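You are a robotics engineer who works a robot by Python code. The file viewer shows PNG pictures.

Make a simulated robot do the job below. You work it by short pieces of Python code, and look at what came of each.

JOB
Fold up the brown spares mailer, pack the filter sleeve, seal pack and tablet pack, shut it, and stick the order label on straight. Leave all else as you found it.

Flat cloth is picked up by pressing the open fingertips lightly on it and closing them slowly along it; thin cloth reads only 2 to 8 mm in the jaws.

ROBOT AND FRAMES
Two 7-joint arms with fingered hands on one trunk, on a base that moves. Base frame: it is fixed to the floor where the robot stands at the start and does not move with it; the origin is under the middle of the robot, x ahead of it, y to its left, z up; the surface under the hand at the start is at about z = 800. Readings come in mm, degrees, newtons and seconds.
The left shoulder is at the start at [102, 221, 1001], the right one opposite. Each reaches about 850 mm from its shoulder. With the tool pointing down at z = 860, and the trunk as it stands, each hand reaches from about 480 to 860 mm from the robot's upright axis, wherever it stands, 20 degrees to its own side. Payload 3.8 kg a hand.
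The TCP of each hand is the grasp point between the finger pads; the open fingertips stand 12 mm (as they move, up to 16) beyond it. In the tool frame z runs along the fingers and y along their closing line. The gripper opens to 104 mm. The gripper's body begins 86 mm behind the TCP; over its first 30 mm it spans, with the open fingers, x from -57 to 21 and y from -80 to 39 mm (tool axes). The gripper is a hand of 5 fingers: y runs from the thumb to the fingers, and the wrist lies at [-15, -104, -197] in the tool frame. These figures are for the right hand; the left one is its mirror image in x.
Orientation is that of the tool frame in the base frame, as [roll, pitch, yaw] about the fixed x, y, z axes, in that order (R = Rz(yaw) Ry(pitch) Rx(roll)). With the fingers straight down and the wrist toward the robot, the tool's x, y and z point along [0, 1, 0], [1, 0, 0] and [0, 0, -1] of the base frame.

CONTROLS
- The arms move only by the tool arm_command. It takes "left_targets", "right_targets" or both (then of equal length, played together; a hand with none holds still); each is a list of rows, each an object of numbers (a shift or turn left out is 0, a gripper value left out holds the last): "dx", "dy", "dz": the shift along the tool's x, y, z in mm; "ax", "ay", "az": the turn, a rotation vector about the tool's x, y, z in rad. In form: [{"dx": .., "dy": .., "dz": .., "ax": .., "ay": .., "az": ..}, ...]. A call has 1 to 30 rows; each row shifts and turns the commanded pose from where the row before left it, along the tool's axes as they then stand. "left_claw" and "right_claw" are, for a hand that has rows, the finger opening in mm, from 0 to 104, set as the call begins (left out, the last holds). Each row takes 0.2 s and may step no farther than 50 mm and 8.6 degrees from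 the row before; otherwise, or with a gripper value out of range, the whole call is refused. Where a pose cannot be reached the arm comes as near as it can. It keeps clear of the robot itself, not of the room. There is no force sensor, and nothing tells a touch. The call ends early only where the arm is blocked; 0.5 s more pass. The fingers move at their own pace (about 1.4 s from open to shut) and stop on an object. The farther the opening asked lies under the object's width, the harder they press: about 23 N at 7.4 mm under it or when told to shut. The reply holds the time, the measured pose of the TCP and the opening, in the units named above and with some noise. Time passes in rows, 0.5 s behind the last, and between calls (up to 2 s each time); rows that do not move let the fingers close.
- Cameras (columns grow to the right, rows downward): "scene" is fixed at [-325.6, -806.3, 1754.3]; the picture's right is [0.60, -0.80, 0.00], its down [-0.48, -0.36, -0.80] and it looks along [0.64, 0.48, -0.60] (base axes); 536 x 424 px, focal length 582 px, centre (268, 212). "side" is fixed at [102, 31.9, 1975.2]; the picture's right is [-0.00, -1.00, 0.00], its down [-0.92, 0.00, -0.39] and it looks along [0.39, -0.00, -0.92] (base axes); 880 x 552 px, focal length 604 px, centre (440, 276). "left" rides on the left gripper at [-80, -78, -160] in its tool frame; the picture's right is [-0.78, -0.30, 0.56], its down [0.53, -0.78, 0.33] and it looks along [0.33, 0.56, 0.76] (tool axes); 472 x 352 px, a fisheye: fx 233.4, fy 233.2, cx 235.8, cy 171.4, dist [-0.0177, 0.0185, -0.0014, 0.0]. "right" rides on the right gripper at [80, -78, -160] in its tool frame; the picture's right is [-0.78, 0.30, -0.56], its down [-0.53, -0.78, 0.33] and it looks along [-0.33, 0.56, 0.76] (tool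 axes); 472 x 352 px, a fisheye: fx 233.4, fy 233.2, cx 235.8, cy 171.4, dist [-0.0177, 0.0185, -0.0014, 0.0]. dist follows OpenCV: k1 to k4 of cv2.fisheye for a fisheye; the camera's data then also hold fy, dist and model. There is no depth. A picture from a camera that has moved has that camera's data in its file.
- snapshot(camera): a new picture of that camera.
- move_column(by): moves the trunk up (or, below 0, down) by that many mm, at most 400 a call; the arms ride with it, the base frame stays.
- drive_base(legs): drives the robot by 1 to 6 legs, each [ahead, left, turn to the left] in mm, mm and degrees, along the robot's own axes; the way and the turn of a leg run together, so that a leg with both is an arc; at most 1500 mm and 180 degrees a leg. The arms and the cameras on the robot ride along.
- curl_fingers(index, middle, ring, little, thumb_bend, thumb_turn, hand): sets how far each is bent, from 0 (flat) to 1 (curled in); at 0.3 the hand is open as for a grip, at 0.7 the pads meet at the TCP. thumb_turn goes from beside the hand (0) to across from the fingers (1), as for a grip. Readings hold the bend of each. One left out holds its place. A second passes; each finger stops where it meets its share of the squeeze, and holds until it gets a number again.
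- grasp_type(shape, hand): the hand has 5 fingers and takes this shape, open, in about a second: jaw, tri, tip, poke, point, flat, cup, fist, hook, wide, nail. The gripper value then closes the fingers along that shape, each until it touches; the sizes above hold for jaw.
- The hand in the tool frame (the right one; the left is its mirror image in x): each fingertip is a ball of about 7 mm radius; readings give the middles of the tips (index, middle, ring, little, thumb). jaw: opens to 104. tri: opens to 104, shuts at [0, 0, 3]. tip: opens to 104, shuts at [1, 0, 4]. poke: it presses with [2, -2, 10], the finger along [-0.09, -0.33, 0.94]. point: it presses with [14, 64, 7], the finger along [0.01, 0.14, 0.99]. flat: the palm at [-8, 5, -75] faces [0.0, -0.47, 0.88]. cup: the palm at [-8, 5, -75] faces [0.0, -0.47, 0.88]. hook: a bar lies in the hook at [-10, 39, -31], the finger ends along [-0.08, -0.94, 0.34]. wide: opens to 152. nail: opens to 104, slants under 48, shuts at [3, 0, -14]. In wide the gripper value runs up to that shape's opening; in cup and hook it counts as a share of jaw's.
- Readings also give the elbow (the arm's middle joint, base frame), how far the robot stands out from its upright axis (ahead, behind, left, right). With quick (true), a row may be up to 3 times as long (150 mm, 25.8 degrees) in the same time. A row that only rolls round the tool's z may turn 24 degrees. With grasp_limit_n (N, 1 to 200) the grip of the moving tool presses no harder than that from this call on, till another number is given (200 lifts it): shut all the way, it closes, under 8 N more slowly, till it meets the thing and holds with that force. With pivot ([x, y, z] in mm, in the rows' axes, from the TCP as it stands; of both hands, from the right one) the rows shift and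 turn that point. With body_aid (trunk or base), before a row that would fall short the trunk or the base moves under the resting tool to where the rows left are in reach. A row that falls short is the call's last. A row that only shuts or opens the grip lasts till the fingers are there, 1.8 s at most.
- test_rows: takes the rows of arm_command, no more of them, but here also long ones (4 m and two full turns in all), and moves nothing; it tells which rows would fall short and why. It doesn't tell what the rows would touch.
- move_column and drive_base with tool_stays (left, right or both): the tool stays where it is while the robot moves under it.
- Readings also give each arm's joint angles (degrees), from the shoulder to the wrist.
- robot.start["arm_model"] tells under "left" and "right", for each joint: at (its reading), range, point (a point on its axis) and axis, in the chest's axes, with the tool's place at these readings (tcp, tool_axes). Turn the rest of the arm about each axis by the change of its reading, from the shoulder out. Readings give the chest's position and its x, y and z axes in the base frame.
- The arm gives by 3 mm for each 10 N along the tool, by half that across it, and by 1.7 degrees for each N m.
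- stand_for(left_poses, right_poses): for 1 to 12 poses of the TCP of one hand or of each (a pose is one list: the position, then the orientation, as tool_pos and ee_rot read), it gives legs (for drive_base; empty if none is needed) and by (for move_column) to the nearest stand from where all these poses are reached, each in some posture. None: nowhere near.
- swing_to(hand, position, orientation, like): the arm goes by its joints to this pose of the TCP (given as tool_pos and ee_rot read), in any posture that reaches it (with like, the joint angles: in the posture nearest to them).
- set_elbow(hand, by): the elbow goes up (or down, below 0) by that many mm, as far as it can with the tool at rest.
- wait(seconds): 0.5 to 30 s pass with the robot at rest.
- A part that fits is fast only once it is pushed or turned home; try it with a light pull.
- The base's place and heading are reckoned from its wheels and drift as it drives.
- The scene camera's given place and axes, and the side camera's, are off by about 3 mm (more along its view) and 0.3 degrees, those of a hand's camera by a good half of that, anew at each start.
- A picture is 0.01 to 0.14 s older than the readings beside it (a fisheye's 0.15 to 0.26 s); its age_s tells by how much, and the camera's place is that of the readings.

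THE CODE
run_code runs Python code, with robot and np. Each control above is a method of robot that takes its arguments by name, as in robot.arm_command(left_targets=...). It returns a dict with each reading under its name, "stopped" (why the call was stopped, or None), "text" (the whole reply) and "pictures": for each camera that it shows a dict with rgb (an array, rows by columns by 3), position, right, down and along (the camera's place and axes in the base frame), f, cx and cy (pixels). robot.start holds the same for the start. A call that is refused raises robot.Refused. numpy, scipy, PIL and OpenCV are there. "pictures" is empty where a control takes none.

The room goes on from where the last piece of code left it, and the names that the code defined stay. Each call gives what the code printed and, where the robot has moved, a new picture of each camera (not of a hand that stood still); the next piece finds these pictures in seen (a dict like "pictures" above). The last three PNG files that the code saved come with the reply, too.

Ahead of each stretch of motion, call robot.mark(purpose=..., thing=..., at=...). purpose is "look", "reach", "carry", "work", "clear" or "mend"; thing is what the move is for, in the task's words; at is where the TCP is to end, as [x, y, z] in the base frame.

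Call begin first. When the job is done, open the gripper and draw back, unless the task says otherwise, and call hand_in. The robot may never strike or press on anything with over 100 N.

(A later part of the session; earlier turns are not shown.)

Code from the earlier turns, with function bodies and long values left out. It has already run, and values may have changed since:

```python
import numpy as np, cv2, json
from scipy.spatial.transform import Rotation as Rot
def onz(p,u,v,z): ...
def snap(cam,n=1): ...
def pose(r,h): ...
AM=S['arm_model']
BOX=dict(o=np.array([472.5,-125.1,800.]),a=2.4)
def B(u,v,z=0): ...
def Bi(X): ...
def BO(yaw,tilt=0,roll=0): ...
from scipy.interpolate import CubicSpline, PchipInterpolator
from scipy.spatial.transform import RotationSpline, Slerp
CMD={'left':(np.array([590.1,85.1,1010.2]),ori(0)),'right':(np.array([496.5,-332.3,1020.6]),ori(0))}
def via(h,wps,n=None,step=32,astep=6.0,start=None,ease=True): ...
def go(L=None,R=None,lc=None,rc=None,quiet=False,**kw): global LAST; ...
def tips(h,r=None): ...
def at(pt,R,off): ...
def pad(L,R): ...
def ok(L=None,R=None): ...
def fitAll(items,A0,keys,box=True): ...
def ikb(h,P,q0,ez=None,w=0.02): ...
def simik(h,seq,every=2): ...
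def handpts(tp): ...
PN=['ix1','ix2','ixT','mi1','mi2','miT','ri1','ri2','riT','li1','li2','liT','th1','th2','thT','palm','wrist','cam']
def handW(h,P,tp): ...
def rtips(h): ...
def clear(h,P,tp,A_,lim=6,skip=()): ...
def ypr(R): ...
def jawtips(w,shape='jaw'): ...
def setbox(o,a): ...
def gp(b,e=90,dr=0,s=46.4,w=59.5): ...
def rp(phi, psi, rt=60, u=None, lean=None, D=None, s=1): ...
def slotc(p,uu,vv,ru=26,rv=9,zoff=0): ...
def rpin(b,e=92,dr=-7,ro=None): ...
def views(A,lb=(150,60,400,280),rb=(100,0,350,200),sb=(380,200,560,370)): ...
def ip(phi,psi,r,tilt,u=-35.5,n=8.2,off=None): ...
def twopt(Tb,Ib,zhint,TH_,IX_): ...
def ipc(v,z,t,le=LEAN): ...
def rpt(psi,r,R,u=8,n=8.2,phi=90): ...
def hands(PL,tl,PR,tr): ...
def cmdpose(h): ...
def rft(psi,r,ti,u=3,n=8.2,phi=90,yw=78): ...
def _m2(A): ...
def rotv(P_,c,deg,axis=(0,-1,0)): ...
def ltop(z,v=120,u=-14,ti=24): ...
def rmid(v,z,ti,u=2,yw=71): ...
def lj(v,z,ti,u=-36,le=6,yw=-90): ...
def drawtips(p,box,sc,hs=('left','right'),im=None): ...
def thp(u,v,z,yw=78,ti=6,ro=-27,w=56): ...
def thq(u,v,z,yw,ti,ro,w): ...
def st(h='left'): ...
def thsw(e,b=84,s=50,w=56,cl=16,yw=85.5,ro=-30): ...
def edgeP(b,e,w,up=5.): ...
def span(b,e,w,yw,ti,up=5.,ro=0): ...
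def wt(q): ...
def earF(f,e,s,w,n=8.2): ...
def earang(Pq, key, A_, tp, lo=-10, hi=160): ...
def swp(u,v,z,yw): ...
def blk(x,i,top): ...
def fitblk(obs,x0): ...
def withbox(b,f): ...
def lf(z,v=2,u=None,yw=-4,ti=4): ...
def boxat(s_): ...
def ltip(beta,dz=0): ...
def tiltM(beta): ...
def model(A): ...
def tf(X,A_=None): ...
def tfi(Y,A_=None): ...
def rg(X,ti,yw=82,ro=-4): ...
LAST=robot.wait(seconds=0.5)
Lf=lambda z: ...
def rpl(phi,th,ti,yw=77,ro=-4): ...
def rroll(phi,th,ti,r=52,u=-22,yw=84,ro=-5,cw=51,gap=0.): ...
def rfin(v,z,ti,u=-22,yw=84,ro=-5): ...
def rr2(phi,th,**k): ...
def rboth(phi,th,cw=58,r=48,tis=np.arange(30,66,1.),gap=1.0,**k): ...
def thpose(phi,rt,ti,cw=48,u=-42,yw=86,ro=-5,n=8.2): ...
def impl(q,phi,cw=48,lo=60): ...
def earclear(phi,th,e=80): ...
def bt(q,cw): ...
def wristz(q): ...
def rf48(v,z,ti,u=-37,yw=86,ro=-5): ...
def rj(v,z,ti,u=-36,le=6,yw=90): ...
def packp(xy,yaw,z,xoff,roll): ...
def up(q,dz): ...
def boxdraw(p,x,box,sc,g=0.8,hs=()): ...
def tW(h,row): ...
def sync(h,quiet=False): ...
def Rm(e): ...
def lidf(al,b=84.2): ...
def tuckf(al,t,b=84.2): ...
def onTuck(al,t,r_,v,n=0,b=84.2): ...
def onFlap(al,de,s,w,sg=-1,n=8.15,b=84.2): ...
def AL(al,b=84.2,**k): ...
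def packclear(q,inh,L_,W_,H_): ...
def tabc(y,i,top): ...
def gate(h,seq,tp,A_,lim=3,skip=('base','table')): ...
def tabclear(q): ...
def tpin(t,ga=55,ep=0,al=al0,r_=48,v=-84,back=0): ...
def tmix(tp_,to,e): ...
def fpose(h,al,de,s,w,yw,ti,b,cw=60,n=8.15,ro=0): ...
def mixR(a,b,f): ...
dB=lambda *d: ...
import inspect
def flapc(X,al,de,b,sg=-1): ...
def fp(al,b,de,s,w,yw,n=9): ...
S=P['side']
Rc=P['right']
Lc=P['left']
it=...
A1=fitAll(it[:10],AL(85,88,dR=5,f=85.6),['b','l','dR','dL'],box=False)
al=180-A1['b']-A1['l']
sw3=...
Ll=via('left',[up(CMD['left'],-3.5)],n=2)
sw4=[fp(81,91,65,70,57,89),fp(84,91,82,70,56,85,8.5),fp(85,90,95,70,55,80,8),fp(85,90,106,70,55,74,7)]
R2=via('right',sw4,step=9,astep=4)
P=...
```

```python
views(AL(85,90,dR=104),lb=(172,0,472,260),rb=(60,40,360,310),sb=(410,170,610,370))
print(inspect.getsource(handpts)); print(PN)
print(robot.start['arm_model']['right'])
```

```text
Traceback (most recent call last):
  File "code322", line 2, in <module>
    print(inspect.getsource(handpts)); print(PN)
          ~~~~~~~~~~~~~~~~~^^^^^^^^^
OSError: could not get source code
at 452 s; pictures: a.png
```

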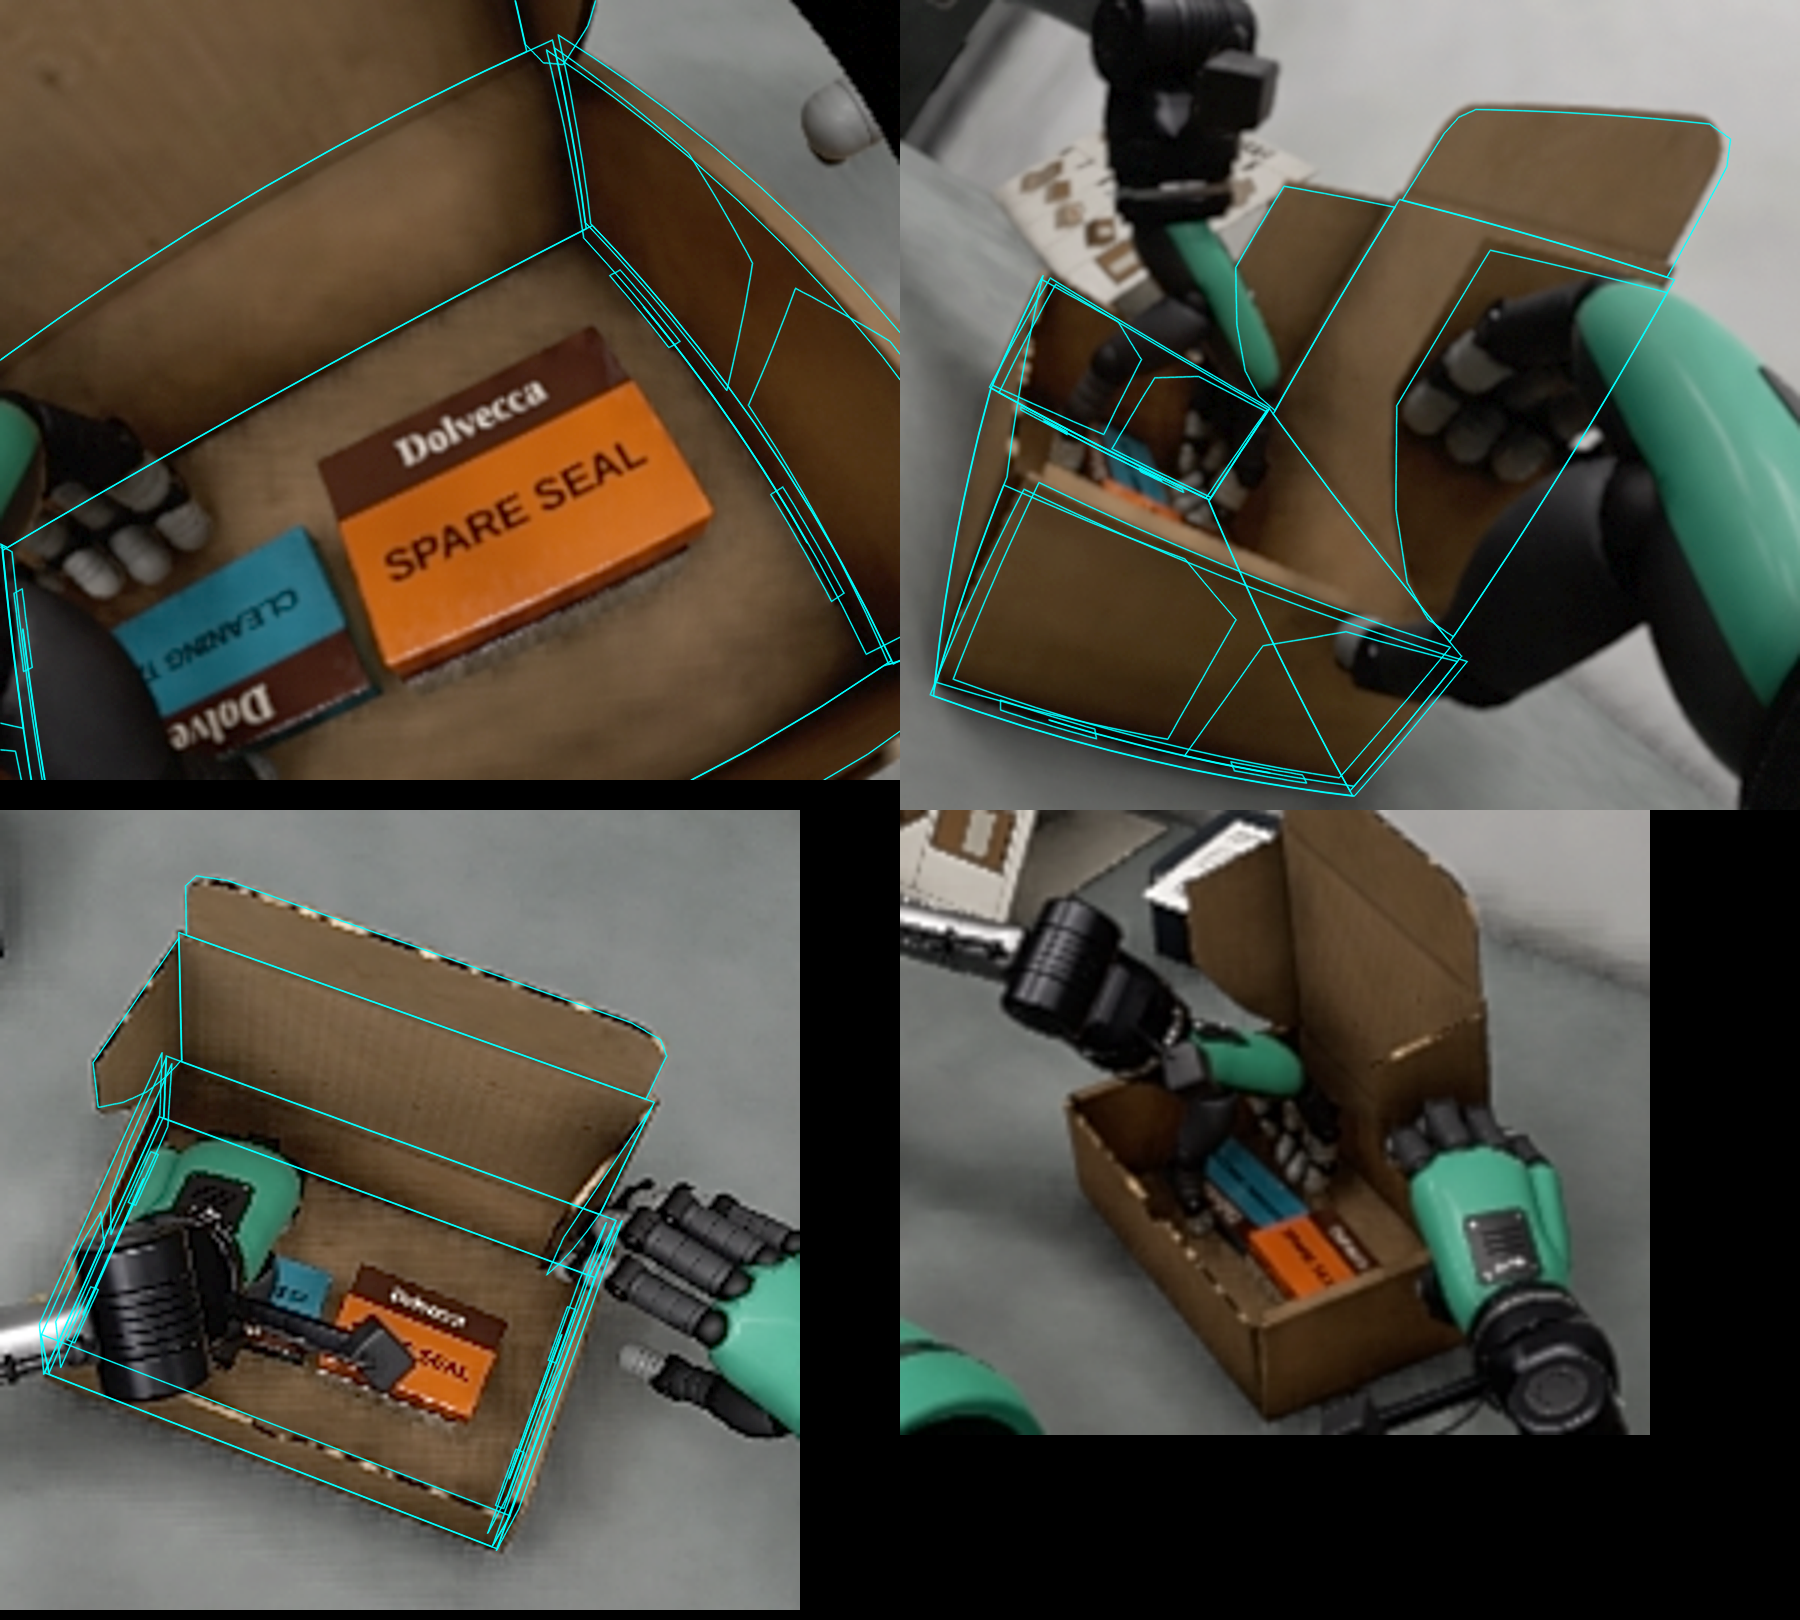

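```python
print([j['range'] for j in robot.start['arm_model']['right']['joints']] if 'joints' in robot.start['arm_model']['right'] else robot.start['arm_model']['right'])
print(PN)
np.set_printoptions(linewidth=200,suppress=True)
H=handpts(jawtips(0));
for k in np.unique(H[:,4]): 
    m=H[H[:,4]==k];print(PN[int(k)],len(m),m[0,:4].round(0),m[-1,:4].round(0))
print({k:v for k,v in LAST.items() if k not in('pictures','text')})
```

```text
{'at': [26.04, 109.78, 21.73, 115.17, 101.8, -74.33, 32.28], 'range': [[-66.0, 170.0], [-23.0, 147.0], [-147.0, 147.0], [2.0, 144.0], [-164.0, 164.0], [-115.0, 115.0], [-172.0, 172.0]], 'point': [[39.6, -152.0, 0.2], [39.6, -221.0, 0.2], [26.6, -303.5, 26.8], [16.3, -492.1, 110.3], [92.3, -461.8, 182.5], [243.9, -347.2, 299.2], [289.5, -347.3, 268.4]], 'axis': [[0.0, -1.0, 0.0001], [-0.8983, 0.0, -0.4393], [-0.1487, -0.9409, 0.3041], [-0.7166, 0.3145, 0.6225], [0.68, 0.5137, 0.5232], [0.2985, -0.8457, 0.4423], [0.8285, -0.0004, -0.56]], 'slides': [False, False, False, False, False, False, False], 'tcp': [406.8, -332.3, 146.5], 'tool_axes': [[0.0007, 1.0, 0.0002], [0.9458, -0.0007, 0.3247], [0.3247, -0.0001, -0.9458]]}
['ix1', 'ix2', 'ixT', 'mi1', 'mi2', 'miT', 'ri1', 'ri2', 'riT', 'li1', 'li2', 'liT', 'th1', 'th2', 'thT', 'palm', 'wrist', 'cam']
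ix1 10 [  8.  14. -80.  10.] [  7.  31. -39.  10.]
ix2 6 [  7.  31. -39.  10.] [  6.  24. -13.   8.]
ixT 5 [  6.  24. -13.   8.] [6. 7. 4. 7.]
mi1 11 [-11.  18. -79.  10.] [-11.  33. -38.  10.]
mi2 6 [-11.  33. -38.  10.] [-11.  25. -12.   8.]
miT 6 [-11.  25. -12.   8.] [-11.   7.   4.   7.]
ri1 11 [-29.  15. -81.  10.] [-28.  34. -41.  10.]
ri2 6 [-28.  34. -41.  10.] [-27.  26. -15.   8.]
riT 6 [-27.  26. -15.   8.] [-27.   8.   0.   7.]
li1 9 [-45.   8. -87.  10.] [-44.  24. -54.  10.]
li2 5 [-44.  24. -54.  10.] [-43.  21. -31.   8.]
liT 5 [-43.  21. -31.   8.] [-42.  10. -12.   7.]
th1 10 [  0. -28. -92.  19.] [  0. -30. -50.  14.]
th2 8 [  0. -30. -50.  11.] [  0. -21. -19.  10.]
thT 6 [  0. -21. -19.   9.] [ 0. -8.  3.  7.]
palm 51 [  8.  14. -80.  13.] [ -33.  -30. -108.   18.]
wrist 23 [ -15.  -45. -125.   32.] [ -15. -104. -197.   42.]
cam 18 [  20.  -70. -150.    8.] [  88.  -87. -174.   24.]
{'stopped': None, 't': 452.2, 'left_tool_pos': [566.2, -36.2, 815.3], 'left_ee_rot': [179.7, 4.0, 72.7], 'left_width': 62.8, 'left_shape': 'jaw', 'left_bend': [0.46, 0.49, 0.46, 0.45, 0.46, 1.0], 'left_fingertips': [[-6.2, 38.4, 3.8], [11.8, 36.9, 2.5], [26.4, 37.8, -0.1], [42.4, 40.8, -12.2], [3.5, -41.5, 1.7]], 'left_joint angles': [110.8, 28.5, -91.1, 105.4, 59.7, -68.7, 67.1], 'left_elbow': [372.4, 336.3, 1010.1], 'right_tool_pos': [510.6, -199.4, 910.8], 'right_ee_rot': [127.7, -0.1, 141.6], 'right_width': 59.2, 'right_shape': 'wide', 'right_bend': [0.47, 0.47, 0.47, 0.47, 0.47, 1.0], 'right_fingertips': [[6.5, 37.2, 3.6], [-11.5, 37.2, 3.7], [-27.3, 38.1, -0.7], [-42.7, 39.2, -12.0], [0.0, -38.5, 3.6]], 'right_joint angles': [-10.6, 70.7, 27.3, 126.6, -31.9, 26.3, 107.9], 'right_elbow': [82.1, -501.1, 913.4], "right joints allow a turn about the tool's z of": [20.0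, -240.0], 'trunk travel left (down, up)': [-101.0, 355.0], 'robot x, y, heading': [-2.4, 1.8, -0.0], 'stands out': [638.0, 316.0, 392.0, 575.0], 'chest position': [59.9, -0.3, 1014.9], 'chest axes': [[0.9472, 0.0, -0.3207], [0.0, 1.0, 0.0001], [0.3207, -0.0001, 0.9472]]}
at 452 s; pictures: none, as the robot has not moved
```

```python
MIR=lambda h:np.array([-1,1,1]) if h=='left' else np.array([1,1,1])
def tpose(h,al,t,r_,v,ti,b=90,yw=0,ro=0,n=8.15):
    tp=np.array([-2.5,7,4.])*MIR(h)
    return at(onTuck(al,t,r_,v,n,b),BO(yw,ti,ro),tp)
def bpose(h,ti,cw=104,u=87.5,v=0,z=60):
    sg=1 if h=='left' else -1
    return at(B(u,v,z),BO(-sg*90,ti),np.array([3,0,3.])*MIR(h))
def bestik(h,P_,n=12):
    lo,hi=np.array(AM[h]['range']).T;rng=np.random.default_rng(0);out=[]
    for i in range(n):
        q0=np.array(LAST[h+'_joint angles']) if i==0 else lo+(hi-lo)*(0.2+0.6*rng.random(7))
        q,e,el=ikb(h,P_,q0,w=0.003)
        if e<1.5: out.append((round(float(np.minimum(q-lo,hi-q).min())),q.round(0),el.round(0)))
    return max(out,key=lambda x:x[0]) if out else None
o0,a0=BOX['o'].copy(),BOX['a']
for o,a in [((546,-73.5),-22.4),((580,-50),0),((580,-60),-22)]:
    BOX['o']=np.array([*o,800.]);BOX['a']=a;print('BOX',o,a)
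    for h in ('left','right'):
        for nm,P_ in [('start',tpose(h,40,0,58,0,5)),('mid',tpose(h,34,50,54,0,35)),('end',tpose(h,24,100,50,0,38)),('back0',bpose(h,0)),('back30',bpose(h,30))]:
            W=P_[0]+P_[1]@(np.array([-15,-104,-197.])*MIR(h))
            print(' ',h,nm,W.round(0),bestik(h,P_,6))
BOX['o'],BOX['a']=o0,a0
```

```text
BOX (546, -73.5) -22.4
  left start [ 361.   16. 1206.] (27, array([130.,  28., -74., 114.,  80., -88.,  65.]), array([ 347.,  331., 1110.]))
  left mid [ 266.   56. 1053.] None
  left end [281.  49. 979.] (0, array([108.,  37., -95., 144.,  10., -84.,  91.]), array([350., 371., 995.]))
  left back0 [ 683.  -18. 1060.] None
  left back30 [716.  62. 981.] None
  right start [ 351.   -7. 1206.] (11, array([ 159.,   27., -101.,  114.,   95.,  -95.,  102.]), array([ 275., -327., 1211.]))
  right mid [ 256.   32. 1053.] (0, array([  45.,  -15.,  -55.,  133.,  113.,  115., -155.]), array([ 235., -122.,  763.]))
  right end [271.  26. 979.] (6, array([ 18., -17., -53., 133., -77., -86.,  31.]), array([ 110., -115.,  729.]))
  right back0 [ 604. -210. 1060.] (22, array([  82.,   28.,  -36.,   81., -104.,   90.,  150.]), array([ 346., -341.,  902.]))
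  right back30 [ 571. -289.  981.] (36, array([ 68.,  43., -35.,  91., -76.,  59., 136.]), array([ 283., -410.,  875.]))
BOX (580, -50) 0
  left start [ 375.  -38. 1206.] (18, array([152.,  18., -97., 104.,  90., -83.,  85.]), array([ 307.,  285., 1198.]))
  left mid [ 272.  -38. 1053.] (5, array([ 124.,   16.,  -90.,  130.,   36., -110.,  104.]), array([ 376.,  274., 1079.]))
  left end [288. -38. 979.] (6, array([ 115.,   16.,  -99.,  129.,   20., -109.,  106.]), array([ 385.,  273., 1031.]))
  left back0 [ 686.   54. 1060.] (21, array([106.,  -2., -61.,  30.,  95., -83., -60.]), array([ 389.,  186., 1004.]))
  left back30 [686. 140. 981.] (32, array([ 89.,   9., -44.,  46., 107., -75., -68.]), array([379., 248., 925.]))
  right start [ 375.  -62. 1206.] (23, array([147.,  38., -92., 116.,  86., -87.,  79.]), array([ 293., -378., 1156.]))
  right mid [ 272.  -62. 1053.] None
  right end [288. -62. 979.] (0, array([ -61.,  141.,   77.,  144.,   17., -101.,  104.]), array([ 341., -381., 1038.]))
  right back0 [ 686. -154. 1060.] (18, array([  94.,    7.,  -35.,   46., -107.,   97.,  119.]), array([ 386., -242.,  954.]))
  right back30 [ 686. -240.  981.] (30, array([ 85.,  17., -34.,  49., -77.,  85., 110.]), array([ 368., -292.,  912.]))
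BOX (580, -60) -22
  left start [ 394.   29. 1206.] (29, array([129.,  29., -75., 109.,  79., -86.,  60.]), array([ 347.,  338., 1103.]))
  left mid [ 299.   67. 1053.] (2, array([116.,  42., -84., 142.,  30., -80.,  84.]), array([ 332.,  394., 1035.]))
  left end [314.  61. 979.] (4, array([106.,  41., -93., 140.,  10., -77.,  88.]), array([338., 389., 990.]))
  left back0 [ 717.   -3. 1060.] None
  left back30 [749.  77. 981.] None
  right start [ 385.    5. 1206.] (14, array([ 156.,   23., -102.,  107.,   92.,  -94.,   99.]), array([ 292., -311., 1203.]))
  right mid [ 290.   44. 1053.] (0, array([  51.,  -13.,  -52.,  127.,  122.,  115., -150.]), array([ 262., -132.,  776.]))
  right end [305.  38. 979.] (2, array([ 20., -21., -48., 127., -75., -82.,  31.]), array([123., -95., 739.]))
  right back0 [ 639. -196. 1060.] (24, array([  85.,   20.,  -35.,   69., -109.,   91.,  144.]), array([ 364., -305.,  914.]))
  right back30 [ 607. -276.  981.] (39, array([ 72.,  35., -34.,  80., -80.,  63., 133.]), array([ 311., -376.,  874.]))
at 452 s; pictures: none, as the robot has not moved
```

```python
o0,a0=BOX['o'].copy(),BOX['a']
for o,a in [((630,-90),-22.4),((640,-70),-15),((625,-110),-30),((650,-100),-22.4)]:
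    BOX['o']=np.array([*o,800.]);BOX['a']=a;print('BOX',o,a)
    for h,nm,P_ in [('left','drag',fpose('left',24,96,118,19,70,50,91)),('right','drag',fpose('right',24,96,118,38,82,50,91)),('left','start',tpose('left',36,0,58,30,5)),('left','mid',tpose('left',34,50,54,30,35)),('left','end',tpose('left',24,100,50,30,38)),('right','back15',bpose('right',15,v=10)),('right','back30',bpose('right',30,v=10))]:
        W=P_[0]+P_[1]@(np.array([-15,-104,-197.])*MIR(h))
        print(' ',h,nm,W.round(0),bestik(h,P_,4))
BOX['o'],BOX['a']=o0,a0
print(bestik('left',fpose('left',85,75,118,19,70,50,91),4),bestik('right',fpose('right',85,50,118,38,88,50,91),4),bestik('right',fpose('right',24,96,118,38,82,50,91),4))
```

```text
BOX (630, -90) -22.4
  left drag [671. 277. 924.] (33, array([ 112.,   32., -114.,   53.,   18.,   74.,   74.]), array([ 361.,  351., 1006.]))
  right drag [ 438. -401.  907.] (32, array([ 16.,  66.,   0., 112., -36.,  41., 104.]), array([ 121., -488.,  881.]))
  left start [ 447.   31. 1195.] (34, array([127.,  28., -78., 101.,  76., -81.,  53.]), array([ 355.,  330., 1092.]))
  left mid [ 361.   67. 1053.] (12, array([114.,  42., -85., 132.,  29., -70.,  79.]), array([ 333.,  394., 1027.]))
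  left end [376.  61. 979.] (15, array([105.,  40., -91., 129.,  12., -67.,  84.]), array([338., 388., 985.]))
  right back15 [ 673. -262. 1026.] (0, array([-66., 147.,  83.,  55., -41.,  57., 121.]), array([ 357., -356., 1025.]))
  right back30 [ 659. -297.  981.] (9, array([ 130.,   31., -138.,   60.,   22.,   49.,   83.]), array([ 348., -355., 1075.]))
BOX (640, -70) -15
  left drag [633. 299. 924.] (47, array([ 75.,  36., -43.,  68., -43.,  68., 103.]), array([316., 375., 880.]))
  right drag [ 490. -403.  907.] (43, array([ 96.,  78., -91., 101.,   4.,  45.,  75.]), array([ 184., -501.,  982.]))
  left start [ 443.   27. 1195.] (30, array([128.,  27., -79., 101.,  74., -85.,  60.]), array([ 354.,  328., 1097.]))
  left mid [ 353.   51. 1053.] (13, array([116.,  39., -87., 131.,  28., -79.,  84.]), array([ 342.,  380., 1036.]))
  left end [369.  47. 979.] (15, array([107.,  37., -93., 129.,  12., -76.,  89.]), array([347., 375., 995.]))
  right back15 [ 705. -235. 1026.] (6, array([107., -17.,  78.,  36., -28., -96., -88.]), array([ 385., -162., 1001.]))
  right back30 [ 695. -271.  981.] (15, array([ 121.,   22., -132.,   42.,   18.,   61.,   86.]), array([ 374., -310., 1044.]))
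BOX (625, -110) -30
  left drag [714. 248. 924.] (14, array([ 106.,   10., -118.,   16.,   23.,   95.,   79.]), array([388., 247., 973.]))
  right drag [ 394. -393.  907.] (22, array([ -7.,  69.,  18., 122., -32.,  29., 101.]), array([  81., -496.,  901.]))
  left start [ 460.   34. 1195.] (37, array([125.,  27., -76.,  98.,  79., -78.,  45.]), array([ 358.,  328., 1085.]))
  left mid [ 379.   81. 1053.] (14, array([112.,  44., -84., 130.,  32., -60.,  73.]), array([ 326.,  404., 1019.]))
  left end [393.  73. 979.] (17, array([102.,  43., -88., 127.,  14., -56.,  78.]), array([331., 396., 976.]))
  right back15 [ 645. -286. 1026.] (3, array([-47., 144.,  50.,  66., -14.,  43., 114.]), array([ 333., -373., 1088.]))
  right back30 [ 626. -319.  981.] (11, array([-55., 135.,  59.,  72.,  -2.,  38.,  97.]), array([ 317., -410., 1051.]))
BOX (650, -100) -22.4
  left drag [691. 267. 924.] (32, array([ 110.,   25., -115.,   42.,   20.,   78.,   76.]), array([374., 319., 998.]))
  right drag [ 458. -411.  907.] (37, array([ 23.,  63.,  -4., 107., -40.,  44., 106.]), array([ 138., -479.,  869.]))
  left start [ 467.   21. 1195.] (35, array([126.,  24., -78.,  95.,  76., -80.,  51.]), array([ 361.,  315., 1091.]))
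  left mid [ 381.   57. 1053.] (17, array([114.,  39., -85., 127.,  29., -68.,  78.]), array([ 341.,  383., 1027.]))
  left end [396.  51. 979.] (20, array([105.,  38., -91., 124.,  12., -65.,  84.]), array([346., 376., 985.]))
  right back15 [ 693. -272. 1026.] (5, array([107., -18.,  79.,  43., -29., -96., -87.]), array([ 385., -161.,  998.]))
  right back30 [ 679. -307.  981.] (12, array([ 125.,   28., -135.,   50.,   20.,   54.,   86.]), array([ 360., -340., 1058.]))
(35, array([ 86.,  24., -37.,  56., -50.,  80., 110.]), array([360., 322., 920.])) (38, array([ -9.,  90.,  29., 106.,  -5.,  50.,  94.]), array([ 126., -513., 1002.])) (14, array([-20.,  62.,  30., 130., -35.,  38., 102.]), array([  41., -487.,  890.]))
at 452 s; pictures: none, as the robot has not moved
```

```python
A=AL(86,89.5,dL=75,dR=52,f=85.6)
Rw=[fp(85,90,85,70,56,82,9),fp(85,90,62,72,56,88,10),fp(86,89.5,46,95,46,88,12),fpose('right',86,47,118,38,88,50,89.5,n=13)]
Rr=via('right',Rw,step=20,astep=6)
Lg=fpose('left',86,74,118,19,70,50,89.5,n=16)
print(Bi(Lg[0]))
Lw=[(B(2,41,25),CMD['left'][1]),(B(-8,42,112),BO(-6,4,-2)),(B(-62,90,150),BO(-35,22)),(B(-50,175,165),BO(-60,42)),(Lg[0]+dB(-25,22,0),Lg[1]),Lg]
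Ll=via('left',Lw,step=36,astep=7)
print(len(Rr),len(Ll))
tl=jawtips(62)
print(gate('left',Ll,tl,A,8));
for i,q in enumerate(Ll): print(i,Bi(q[0]).round(0),clear('left',q,tl,A,22,skip=('base',))[:3])
for i,q in enumerate(Rr): print(i,Bi(q[0]).round(0),flapc(bt(q,60)[0],86,52,89.5))
simik('left',Ll,2)
```

```text
[ 54.2 159.2 164.1]
7 19
left least clearance ((7.7, 'dL', 'ixT'), 18)
False
0 [ 2. 41. 18.] [(9.0, 'table', 'miT'), (13.5, 'iL', 'li1'), (13.5, 'iL', 'li2')]
1 [ 1. 41. 40.] [(17.9, 'iL', 'li2'), (17.9, 'iL', 'liT')]
2 [-1. 41. 67.] []
3 [-4. 41. 95.] []
4 [ -9.  42. 113.] []
5 [-16.  46. 124.] []
6 [-29.  54. 133.] []
7 [-43.  66. 141.] []
8 [-57.  80. 147.] []
9 [-64.  96. 152.] [(21.2, 'dL', 'liT')]
10 [-68. 119. 157.] [(20.8, 'dL', 'liT')]
11 [-67. 143. 161.] []
12 [-62. 163. 164.] []
13 [-52. 174. 165.] []
14 [-31. 180. 165.] []
15 [ -1. 183. 164.] [(18.6, 'dL', 'ixT')]
16 [ 24. 182. 164.] []
17 [ 40. 175. 164.] [(19.0, 'dL', 'ixT')]
18 [ 54. 159. 164.] [(7.7, 'dL', 'ixT'), (16.0, 'l', 'ixT'), (16.7, 'dL', 'ix2')]
0 [  17. -138.  111.] [ 69.2  46.1 -35.3]
1 [  20. -150.  111.] [ 69.1  52.8 -25.2]
2 [  30. -168.  113.] [70.2 57.8 -6.7]
3 [  42. -177.  122.] [78.2 53.9  8.1]
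4 [  53. -178.  139.] [94.8 44.6 16.7]
5 [  57. -176.  153.] [107.4  39.7  17.5]
6 [  58. -174.  164.] [118.   36.7  16.3]
0 [111.  29. -91. 105.  61. -69.  67.] 0.0 [ 368.  334. 1014.]
2 [115.  30. -87. 106.  66. -70.  60.] 0.0 [ 363.  341. 1033.]
4 [118.  33. -83. 108.  71. -69.  51.] 0.0 [ 356.  353. 1047.]
6 [116.  42. -80. 115.  74. -60.  39.] 0.0 [ 330.  396. 1036.]
8 [111.  55. -75. 121.  85. -49.  18.] 0.0 [ 287.  445. 1016.]
10 [ 99.  63. -66. 116. 112. -42. -19.] 0.0 [252. 470. 988.]
12 [ 87.  62. -54. 103. 136. -52. -51.] 0.0 [253. 466. 959.]
14 [ 85.  51. -51.  85. 144. -64. -65.] 0.0 [290. 433. 939.]
16 [ 91.  35. -52.  60. 145. -77. -74.] 0.0 [344. 369. 942.]
18 [ 94.  27. -53.  51. 144. -78. -76.] 0.0 [363. 333. 950.]
at 452 s; pictures: none, as the robot has not moved
```

```python
def dispc(h,seq,tp):
    lo=np.array([730,97,790.]);hi=np.array([885,213,868.]);m=1e9
    for q in seq:
        X,r_,nm=handW(h,q,tp);d=np.linalg.norm(np.maximum(np.maximum(lo-X,X-hi),0),axis=1)-r_;m=min(m,d.min())
    return round(m)
Ll2=[CMD['left']]*3+Ll
print(dispc('left',Ll,tl),min(hands(a,tl,b,jawtips(60)) for a,b in zip(*pad(Ll2,Rr))))
if gate('left',Ll,tl,A,7) and ok(Ll2,Rr):
    robot.mark(purpose='reach',thing='both dust flaps of the brown spares mailer',at=[float(x) for x in Lg[0]])
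    r=go(Ll2,Rr,lc=60);st('left');st('right')
    P={c:snap(c,2) for c in ['left','right','side','scene']}
    views(A,lb=(120,20,420,290),rb=(60,40,360,310),sb=(410,170,610,370))
```

```text
92 92.0
left least clearance ((7.7, 'dL', 'ixT'), 18)
t 457.7 stopped: None
  left box [ 55.1 158.4 163.4] err [ 0.5 -1.  -0.7] rot err [-0.2  0.1  0.1] w 60.6 q [ 91  26 -47  53 139 -78 -73] elb [365 332 939]
  right box [  58.4 -173.7  163.7] err [ 0.7 -0.3 -0. ] rot err [-0.1 -0.  -0. ] w 59.5 q [ 25  84  -1 104 -13  52 100] elb [ 131 -511  979]
left idx [ 58.2 131.5 189.5] mid [ 74.5 136.8 189.2] ring [ 88.5 144.7 193. ] th [ 47.8 177.7 133.1] bend [0.47, 0.47, 0.47, 0.47, 0.47, 1.0]
right idx [  52.8 -146.8  189.8] mid [  70.8 -147.4  189.8] ring [  86.5 -150.7  193.3] th [  57.7 -195.8  131.9] bend [0.47, 0.47, 0.47, 0.47, 0.47, 1.0]
at 458 s; pictures: scene, right, left, side, a.png
```

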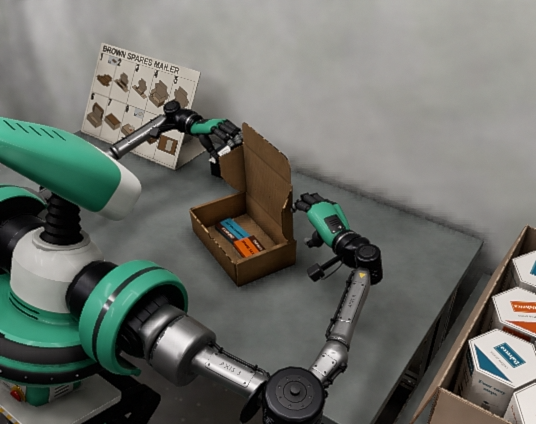

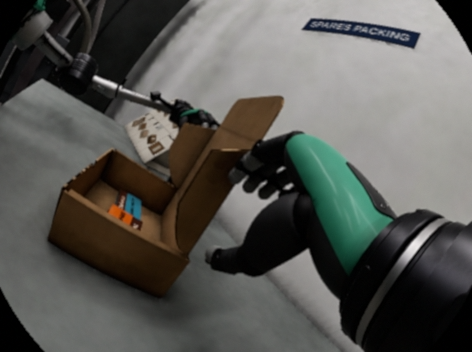

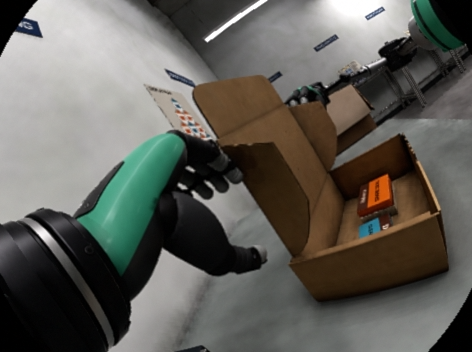

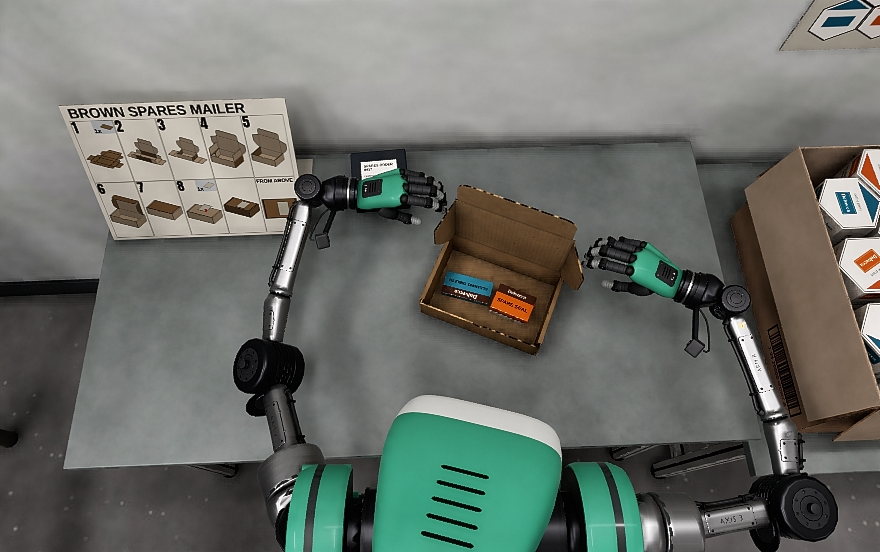

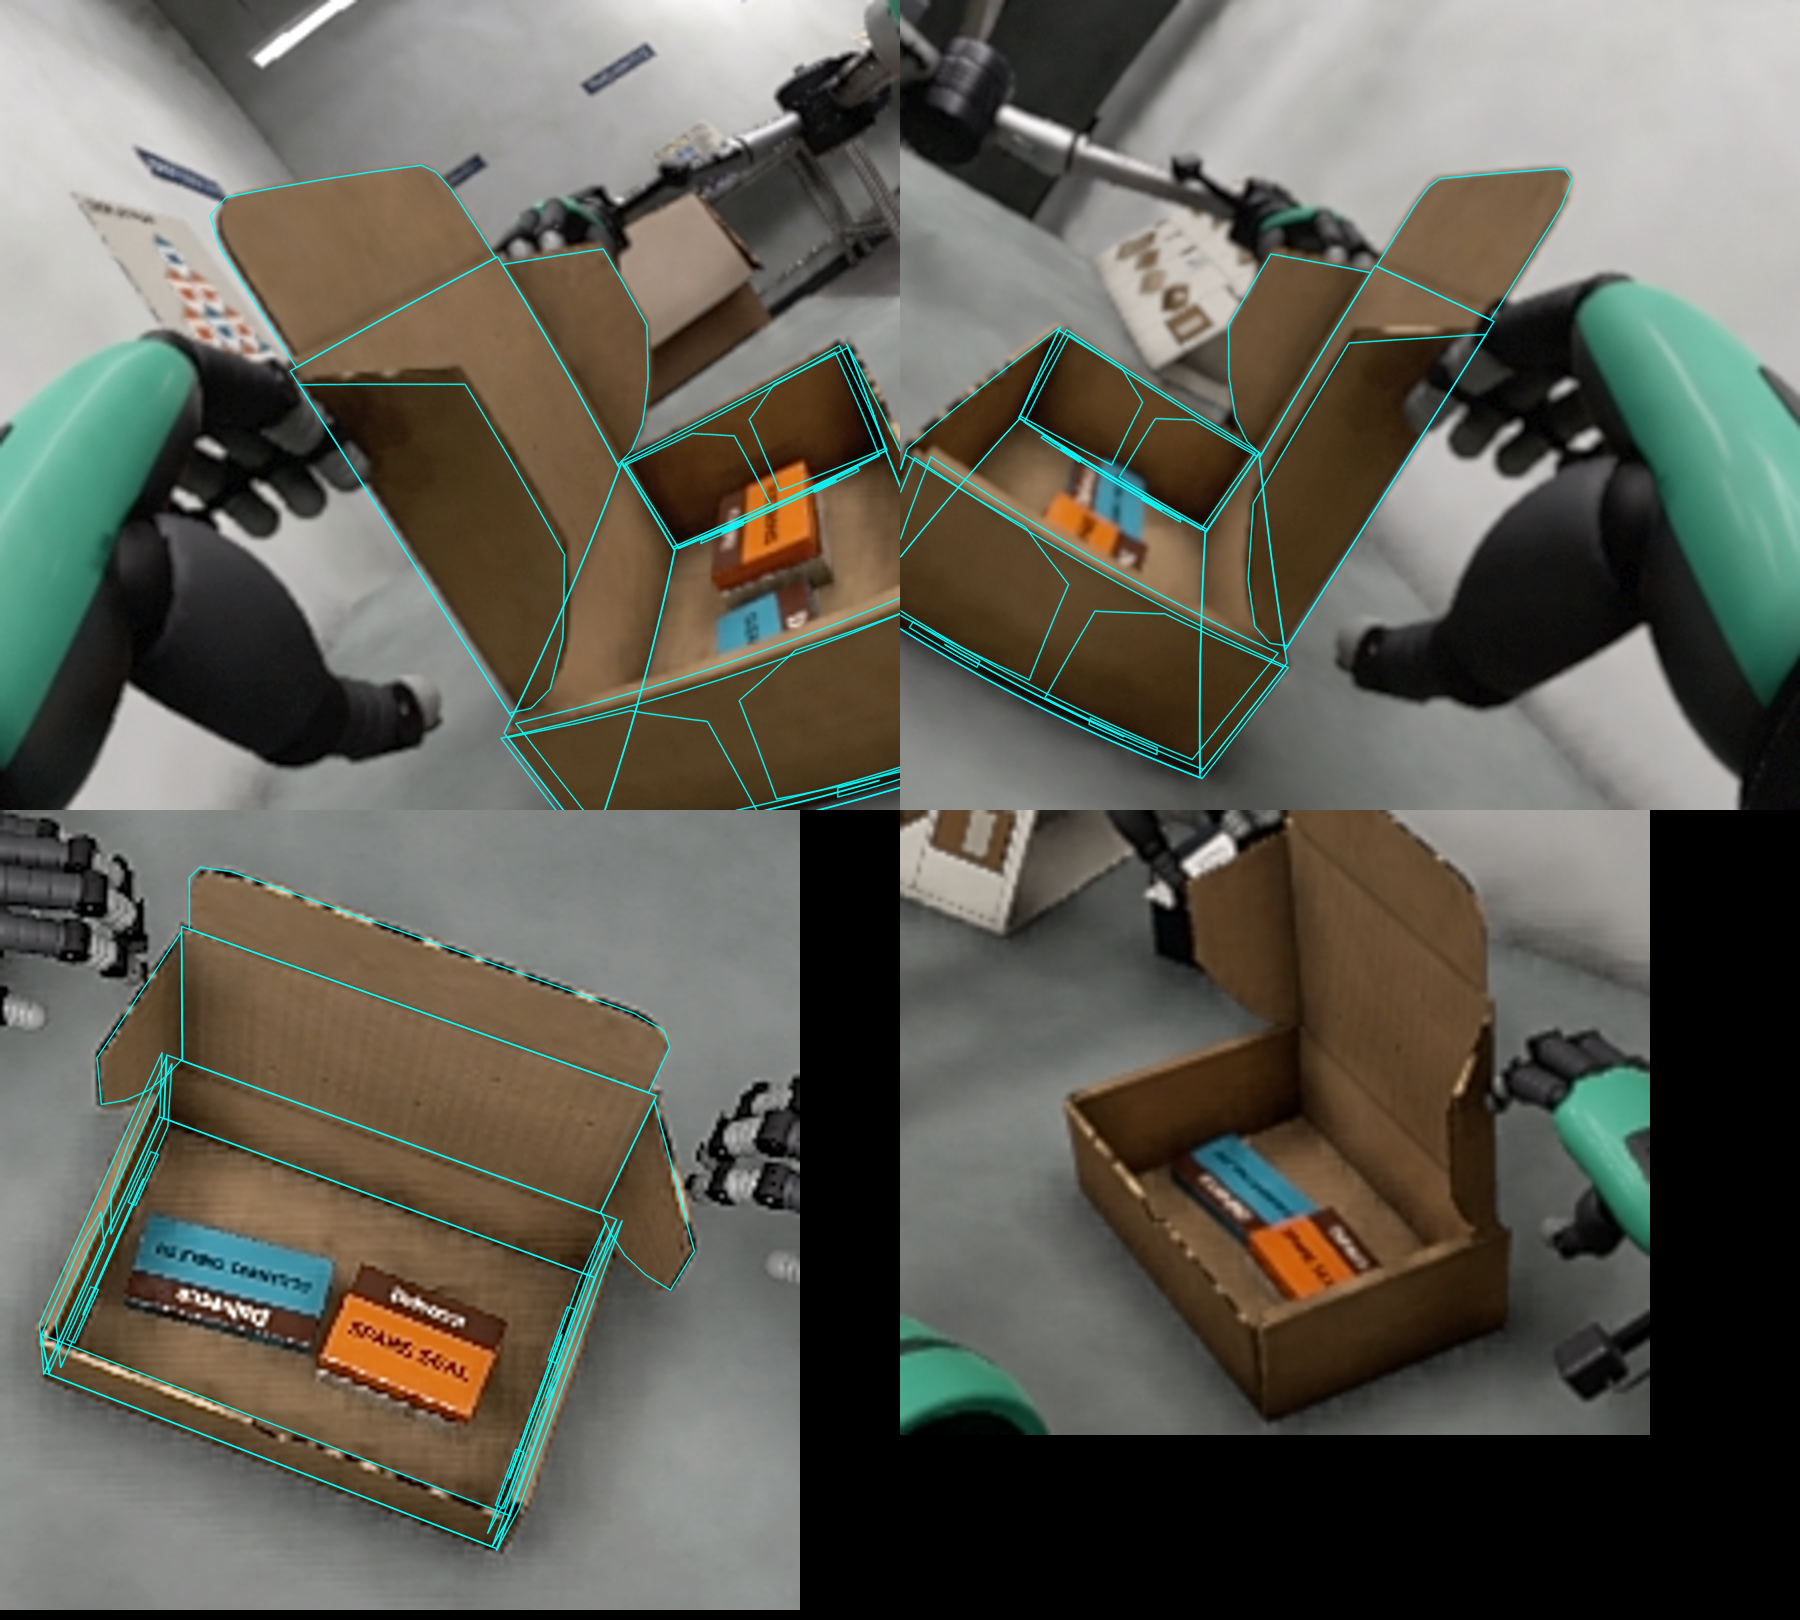

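```python
print(flapc(tips('left')[0],86,75,89.5,sg=1),flapc(tips('right')[0],86,52,89.5))
S=P['side']
for uv in [(447,271.25),(441.75,293.75)]: print(Bi(onz(S,*uv,822)).round(0))
sync('left');sync('right')
def pair(al,b,dl,dr,n,yl=70,yr=84,wl=19,wr=38,ti=50):
    return fpose('left',al,dl,118,wl,yl,ti,b,n=n),fpose('right',al,dr,118,wr,yr,ti,b,n=n)
def run2(prs,step=12,astep=4,n=None):
    Lp=[CMD['left']]+[p[0] for p in prs];Rp_=[CMD['right']]+[p[1] for p in prs]
    d=[max(np.linalg.norm(Lp[i+1][0]-Lp[i][0]),np.linalg.norm(Rp_[i+1][0]-Rp_[i][0]),1e-3)/step for i in range(len(prs))]
    s=np.r_[0,np.cumsum(d)];n=n or int(np.ceil(s[-1]*1.1));t=np.arange(1,n+1)/n;t=(t-0.3*np.sin(2*np.pi*t)/(2*np.pi))*s[-1];t=np.clip(t,0,s[-1]);out=[]
    for W in (Lp,Rp_):
        f=PchipInterpolator(s,np.array([w[0] for w in W]));g=Slerp(s,Rot.from_matrix(np.array([w[1] for w in W])));out.append([(f(x),g(x).as_matrix()) for x in t])
    return out
sq=[pair(86,89.5,75,52,8.15,yr=88),pair(86,89.5,82,67,7.6,yr=87),pair(85.5,89.5,90,82,6.8,yr=85),pair(84,90,97,97,6,yr=82),pair(78,91,97,97,6,yr=82),pair(71,91,97,97,6,yr=82)]
Ls,Rs_=run2(sq,step=10);print(len(Ls),ok(Ls,Rs_))
o0,a0=BOX['o'].copy(),BOX['a']
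dn=[pair(al,91,97,97,6,yr=82) for al in (60,50,42)]
for f_,al in ((0.3,35),(0.7,29),(1,25)):
    BOX['o']=o0+f_*(np.array([640,-97,800])-o0);dn.append(pair(al,91,97,97,6,yr=82))
BOX['o']=o0
La,Ra=run2(sq+dn,step=14);print(len(La),ok(La,Ra),dispc('left',La,jawtips(60)))
simik('left',La,4);simik('right',Ra,4)
```

```text
[117.2  18.   15.7] [117.9  36.3  16.2]
[ 14. 103.  22.]
[-36.  94.  22.]
left sync [ 0.1  0.2 -0.1] [ 0.  0. -0.] meas-c [ 0.4 -1.2 -0.6]
right sync [0.1 0.1 0.2] [-0.1 -0.  -0. ] meas-c [ 0.6 -0.4 -0.2]
9 True
19 True 41
0 [ 90.  27. -47.  56. 139. -77. -73.] 0.0 [363. 334. 935.]
4 [ 87.  30. -47.  63. 139. -74. -71.] 0.0 [354. 347. 925.]
8 [ 78.  40. -45.  78. 141. -69. -71.] 0.0 [317. 389. 898.]
12 [ 76.  38. -45.  74. 141. -71. -75.] 0.0 [317. 382. 887.]
16 [ 81.  29. -47.  58. 139. -76. -80.] 0.0 [345. 343. 897.]
18 [ 84.  25. -48.  50. 139. -79. -82.] 0.0 [357. 325. 904.]
0 [ 20.  84.   4. 106. -14.  51. 102.] 0.0 [ 131. -513.  973.]
4 [  4.  77.  22. 119. -29.  39. 114.] 0.0 [ 113. -509.  941.]
8 [ -9.  66.  32. 128. -39.  39. 117.] 0.0 [  73. -495.  898.]
12 [ -5.  64.  22. 124. -39.  39. 109.] 0.0 [  80. -491.  885.]
16 [ 12.  66.   5. 114. -37.  41. 106.] 0.0 [ 117. -489.  881.]
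18 [ 19.  64.  -1. 110. -38.  42. 105.] 0.0 [ 131. -485.  876.]
at 458 s; pictures: scene, side
```

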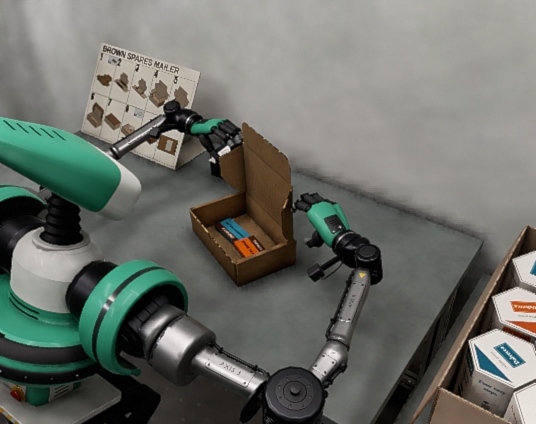

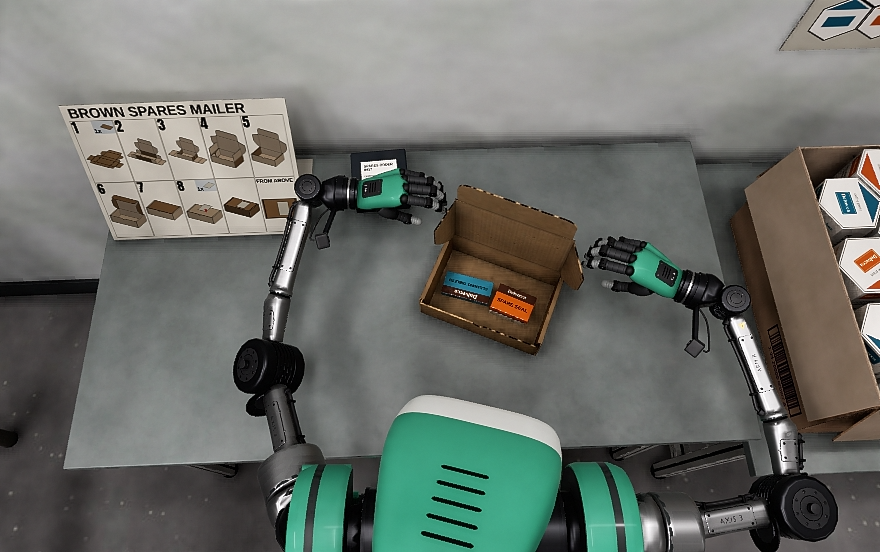

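```python
robot.mark(purpose='work',thing='dust flaps and lid of the brown spares mailer',at=[float(x) for x in dn[-1][0][0]])
Ls,Rs_=run2(sq[:5],step=8)
r=go(Ls,Rs_);st('left');st('right')
P={c:snap(c,2) for c in ['left','right','side','scene']}
views(AL(78,91,dL=97,dR=97),lb=(120,20,420,290),rb=(60,40,360,310),sb=(410,170,610,370))
```

```text
t 459.7 stopped: None
  left box [ 31.3 142.3 158.8] err [ 0.7 -0.2  0.1] rot err [-0.2  0.1  0.2] w 61.0 q [ 86  31 -46  66 139 -73 -70] elb [349 355 922]
  right box [  19.  -141.   154.1] err [ 0.7 -1.4 -0.7] rot err [ 0.2 -0.  -0. ] w 60.0 q [  0  74  26 120 -31  39 115] elb [ 105 -506  935]
left idx [ 34.9 113.6 185.4] mid [ 50.8 120.7 184.6] ring [ 64.8 128.6 188.4] th [ 23.6 162.8 128.1] bend [0.46, 0.47, 0.47, 0.47, 0.46, 1.0]
right idx [  16.3 -113.8  180.4] mid [  34.1 -116.2  180.3] ring [  49.4 -121.2  183.8] th [  15.9 -162.7  122.2] bend [0.47, 0.47, 0.47, 0.47, 0.47, 1.0]
at 460 s; pictures: scene, right, left, side, a.png
```

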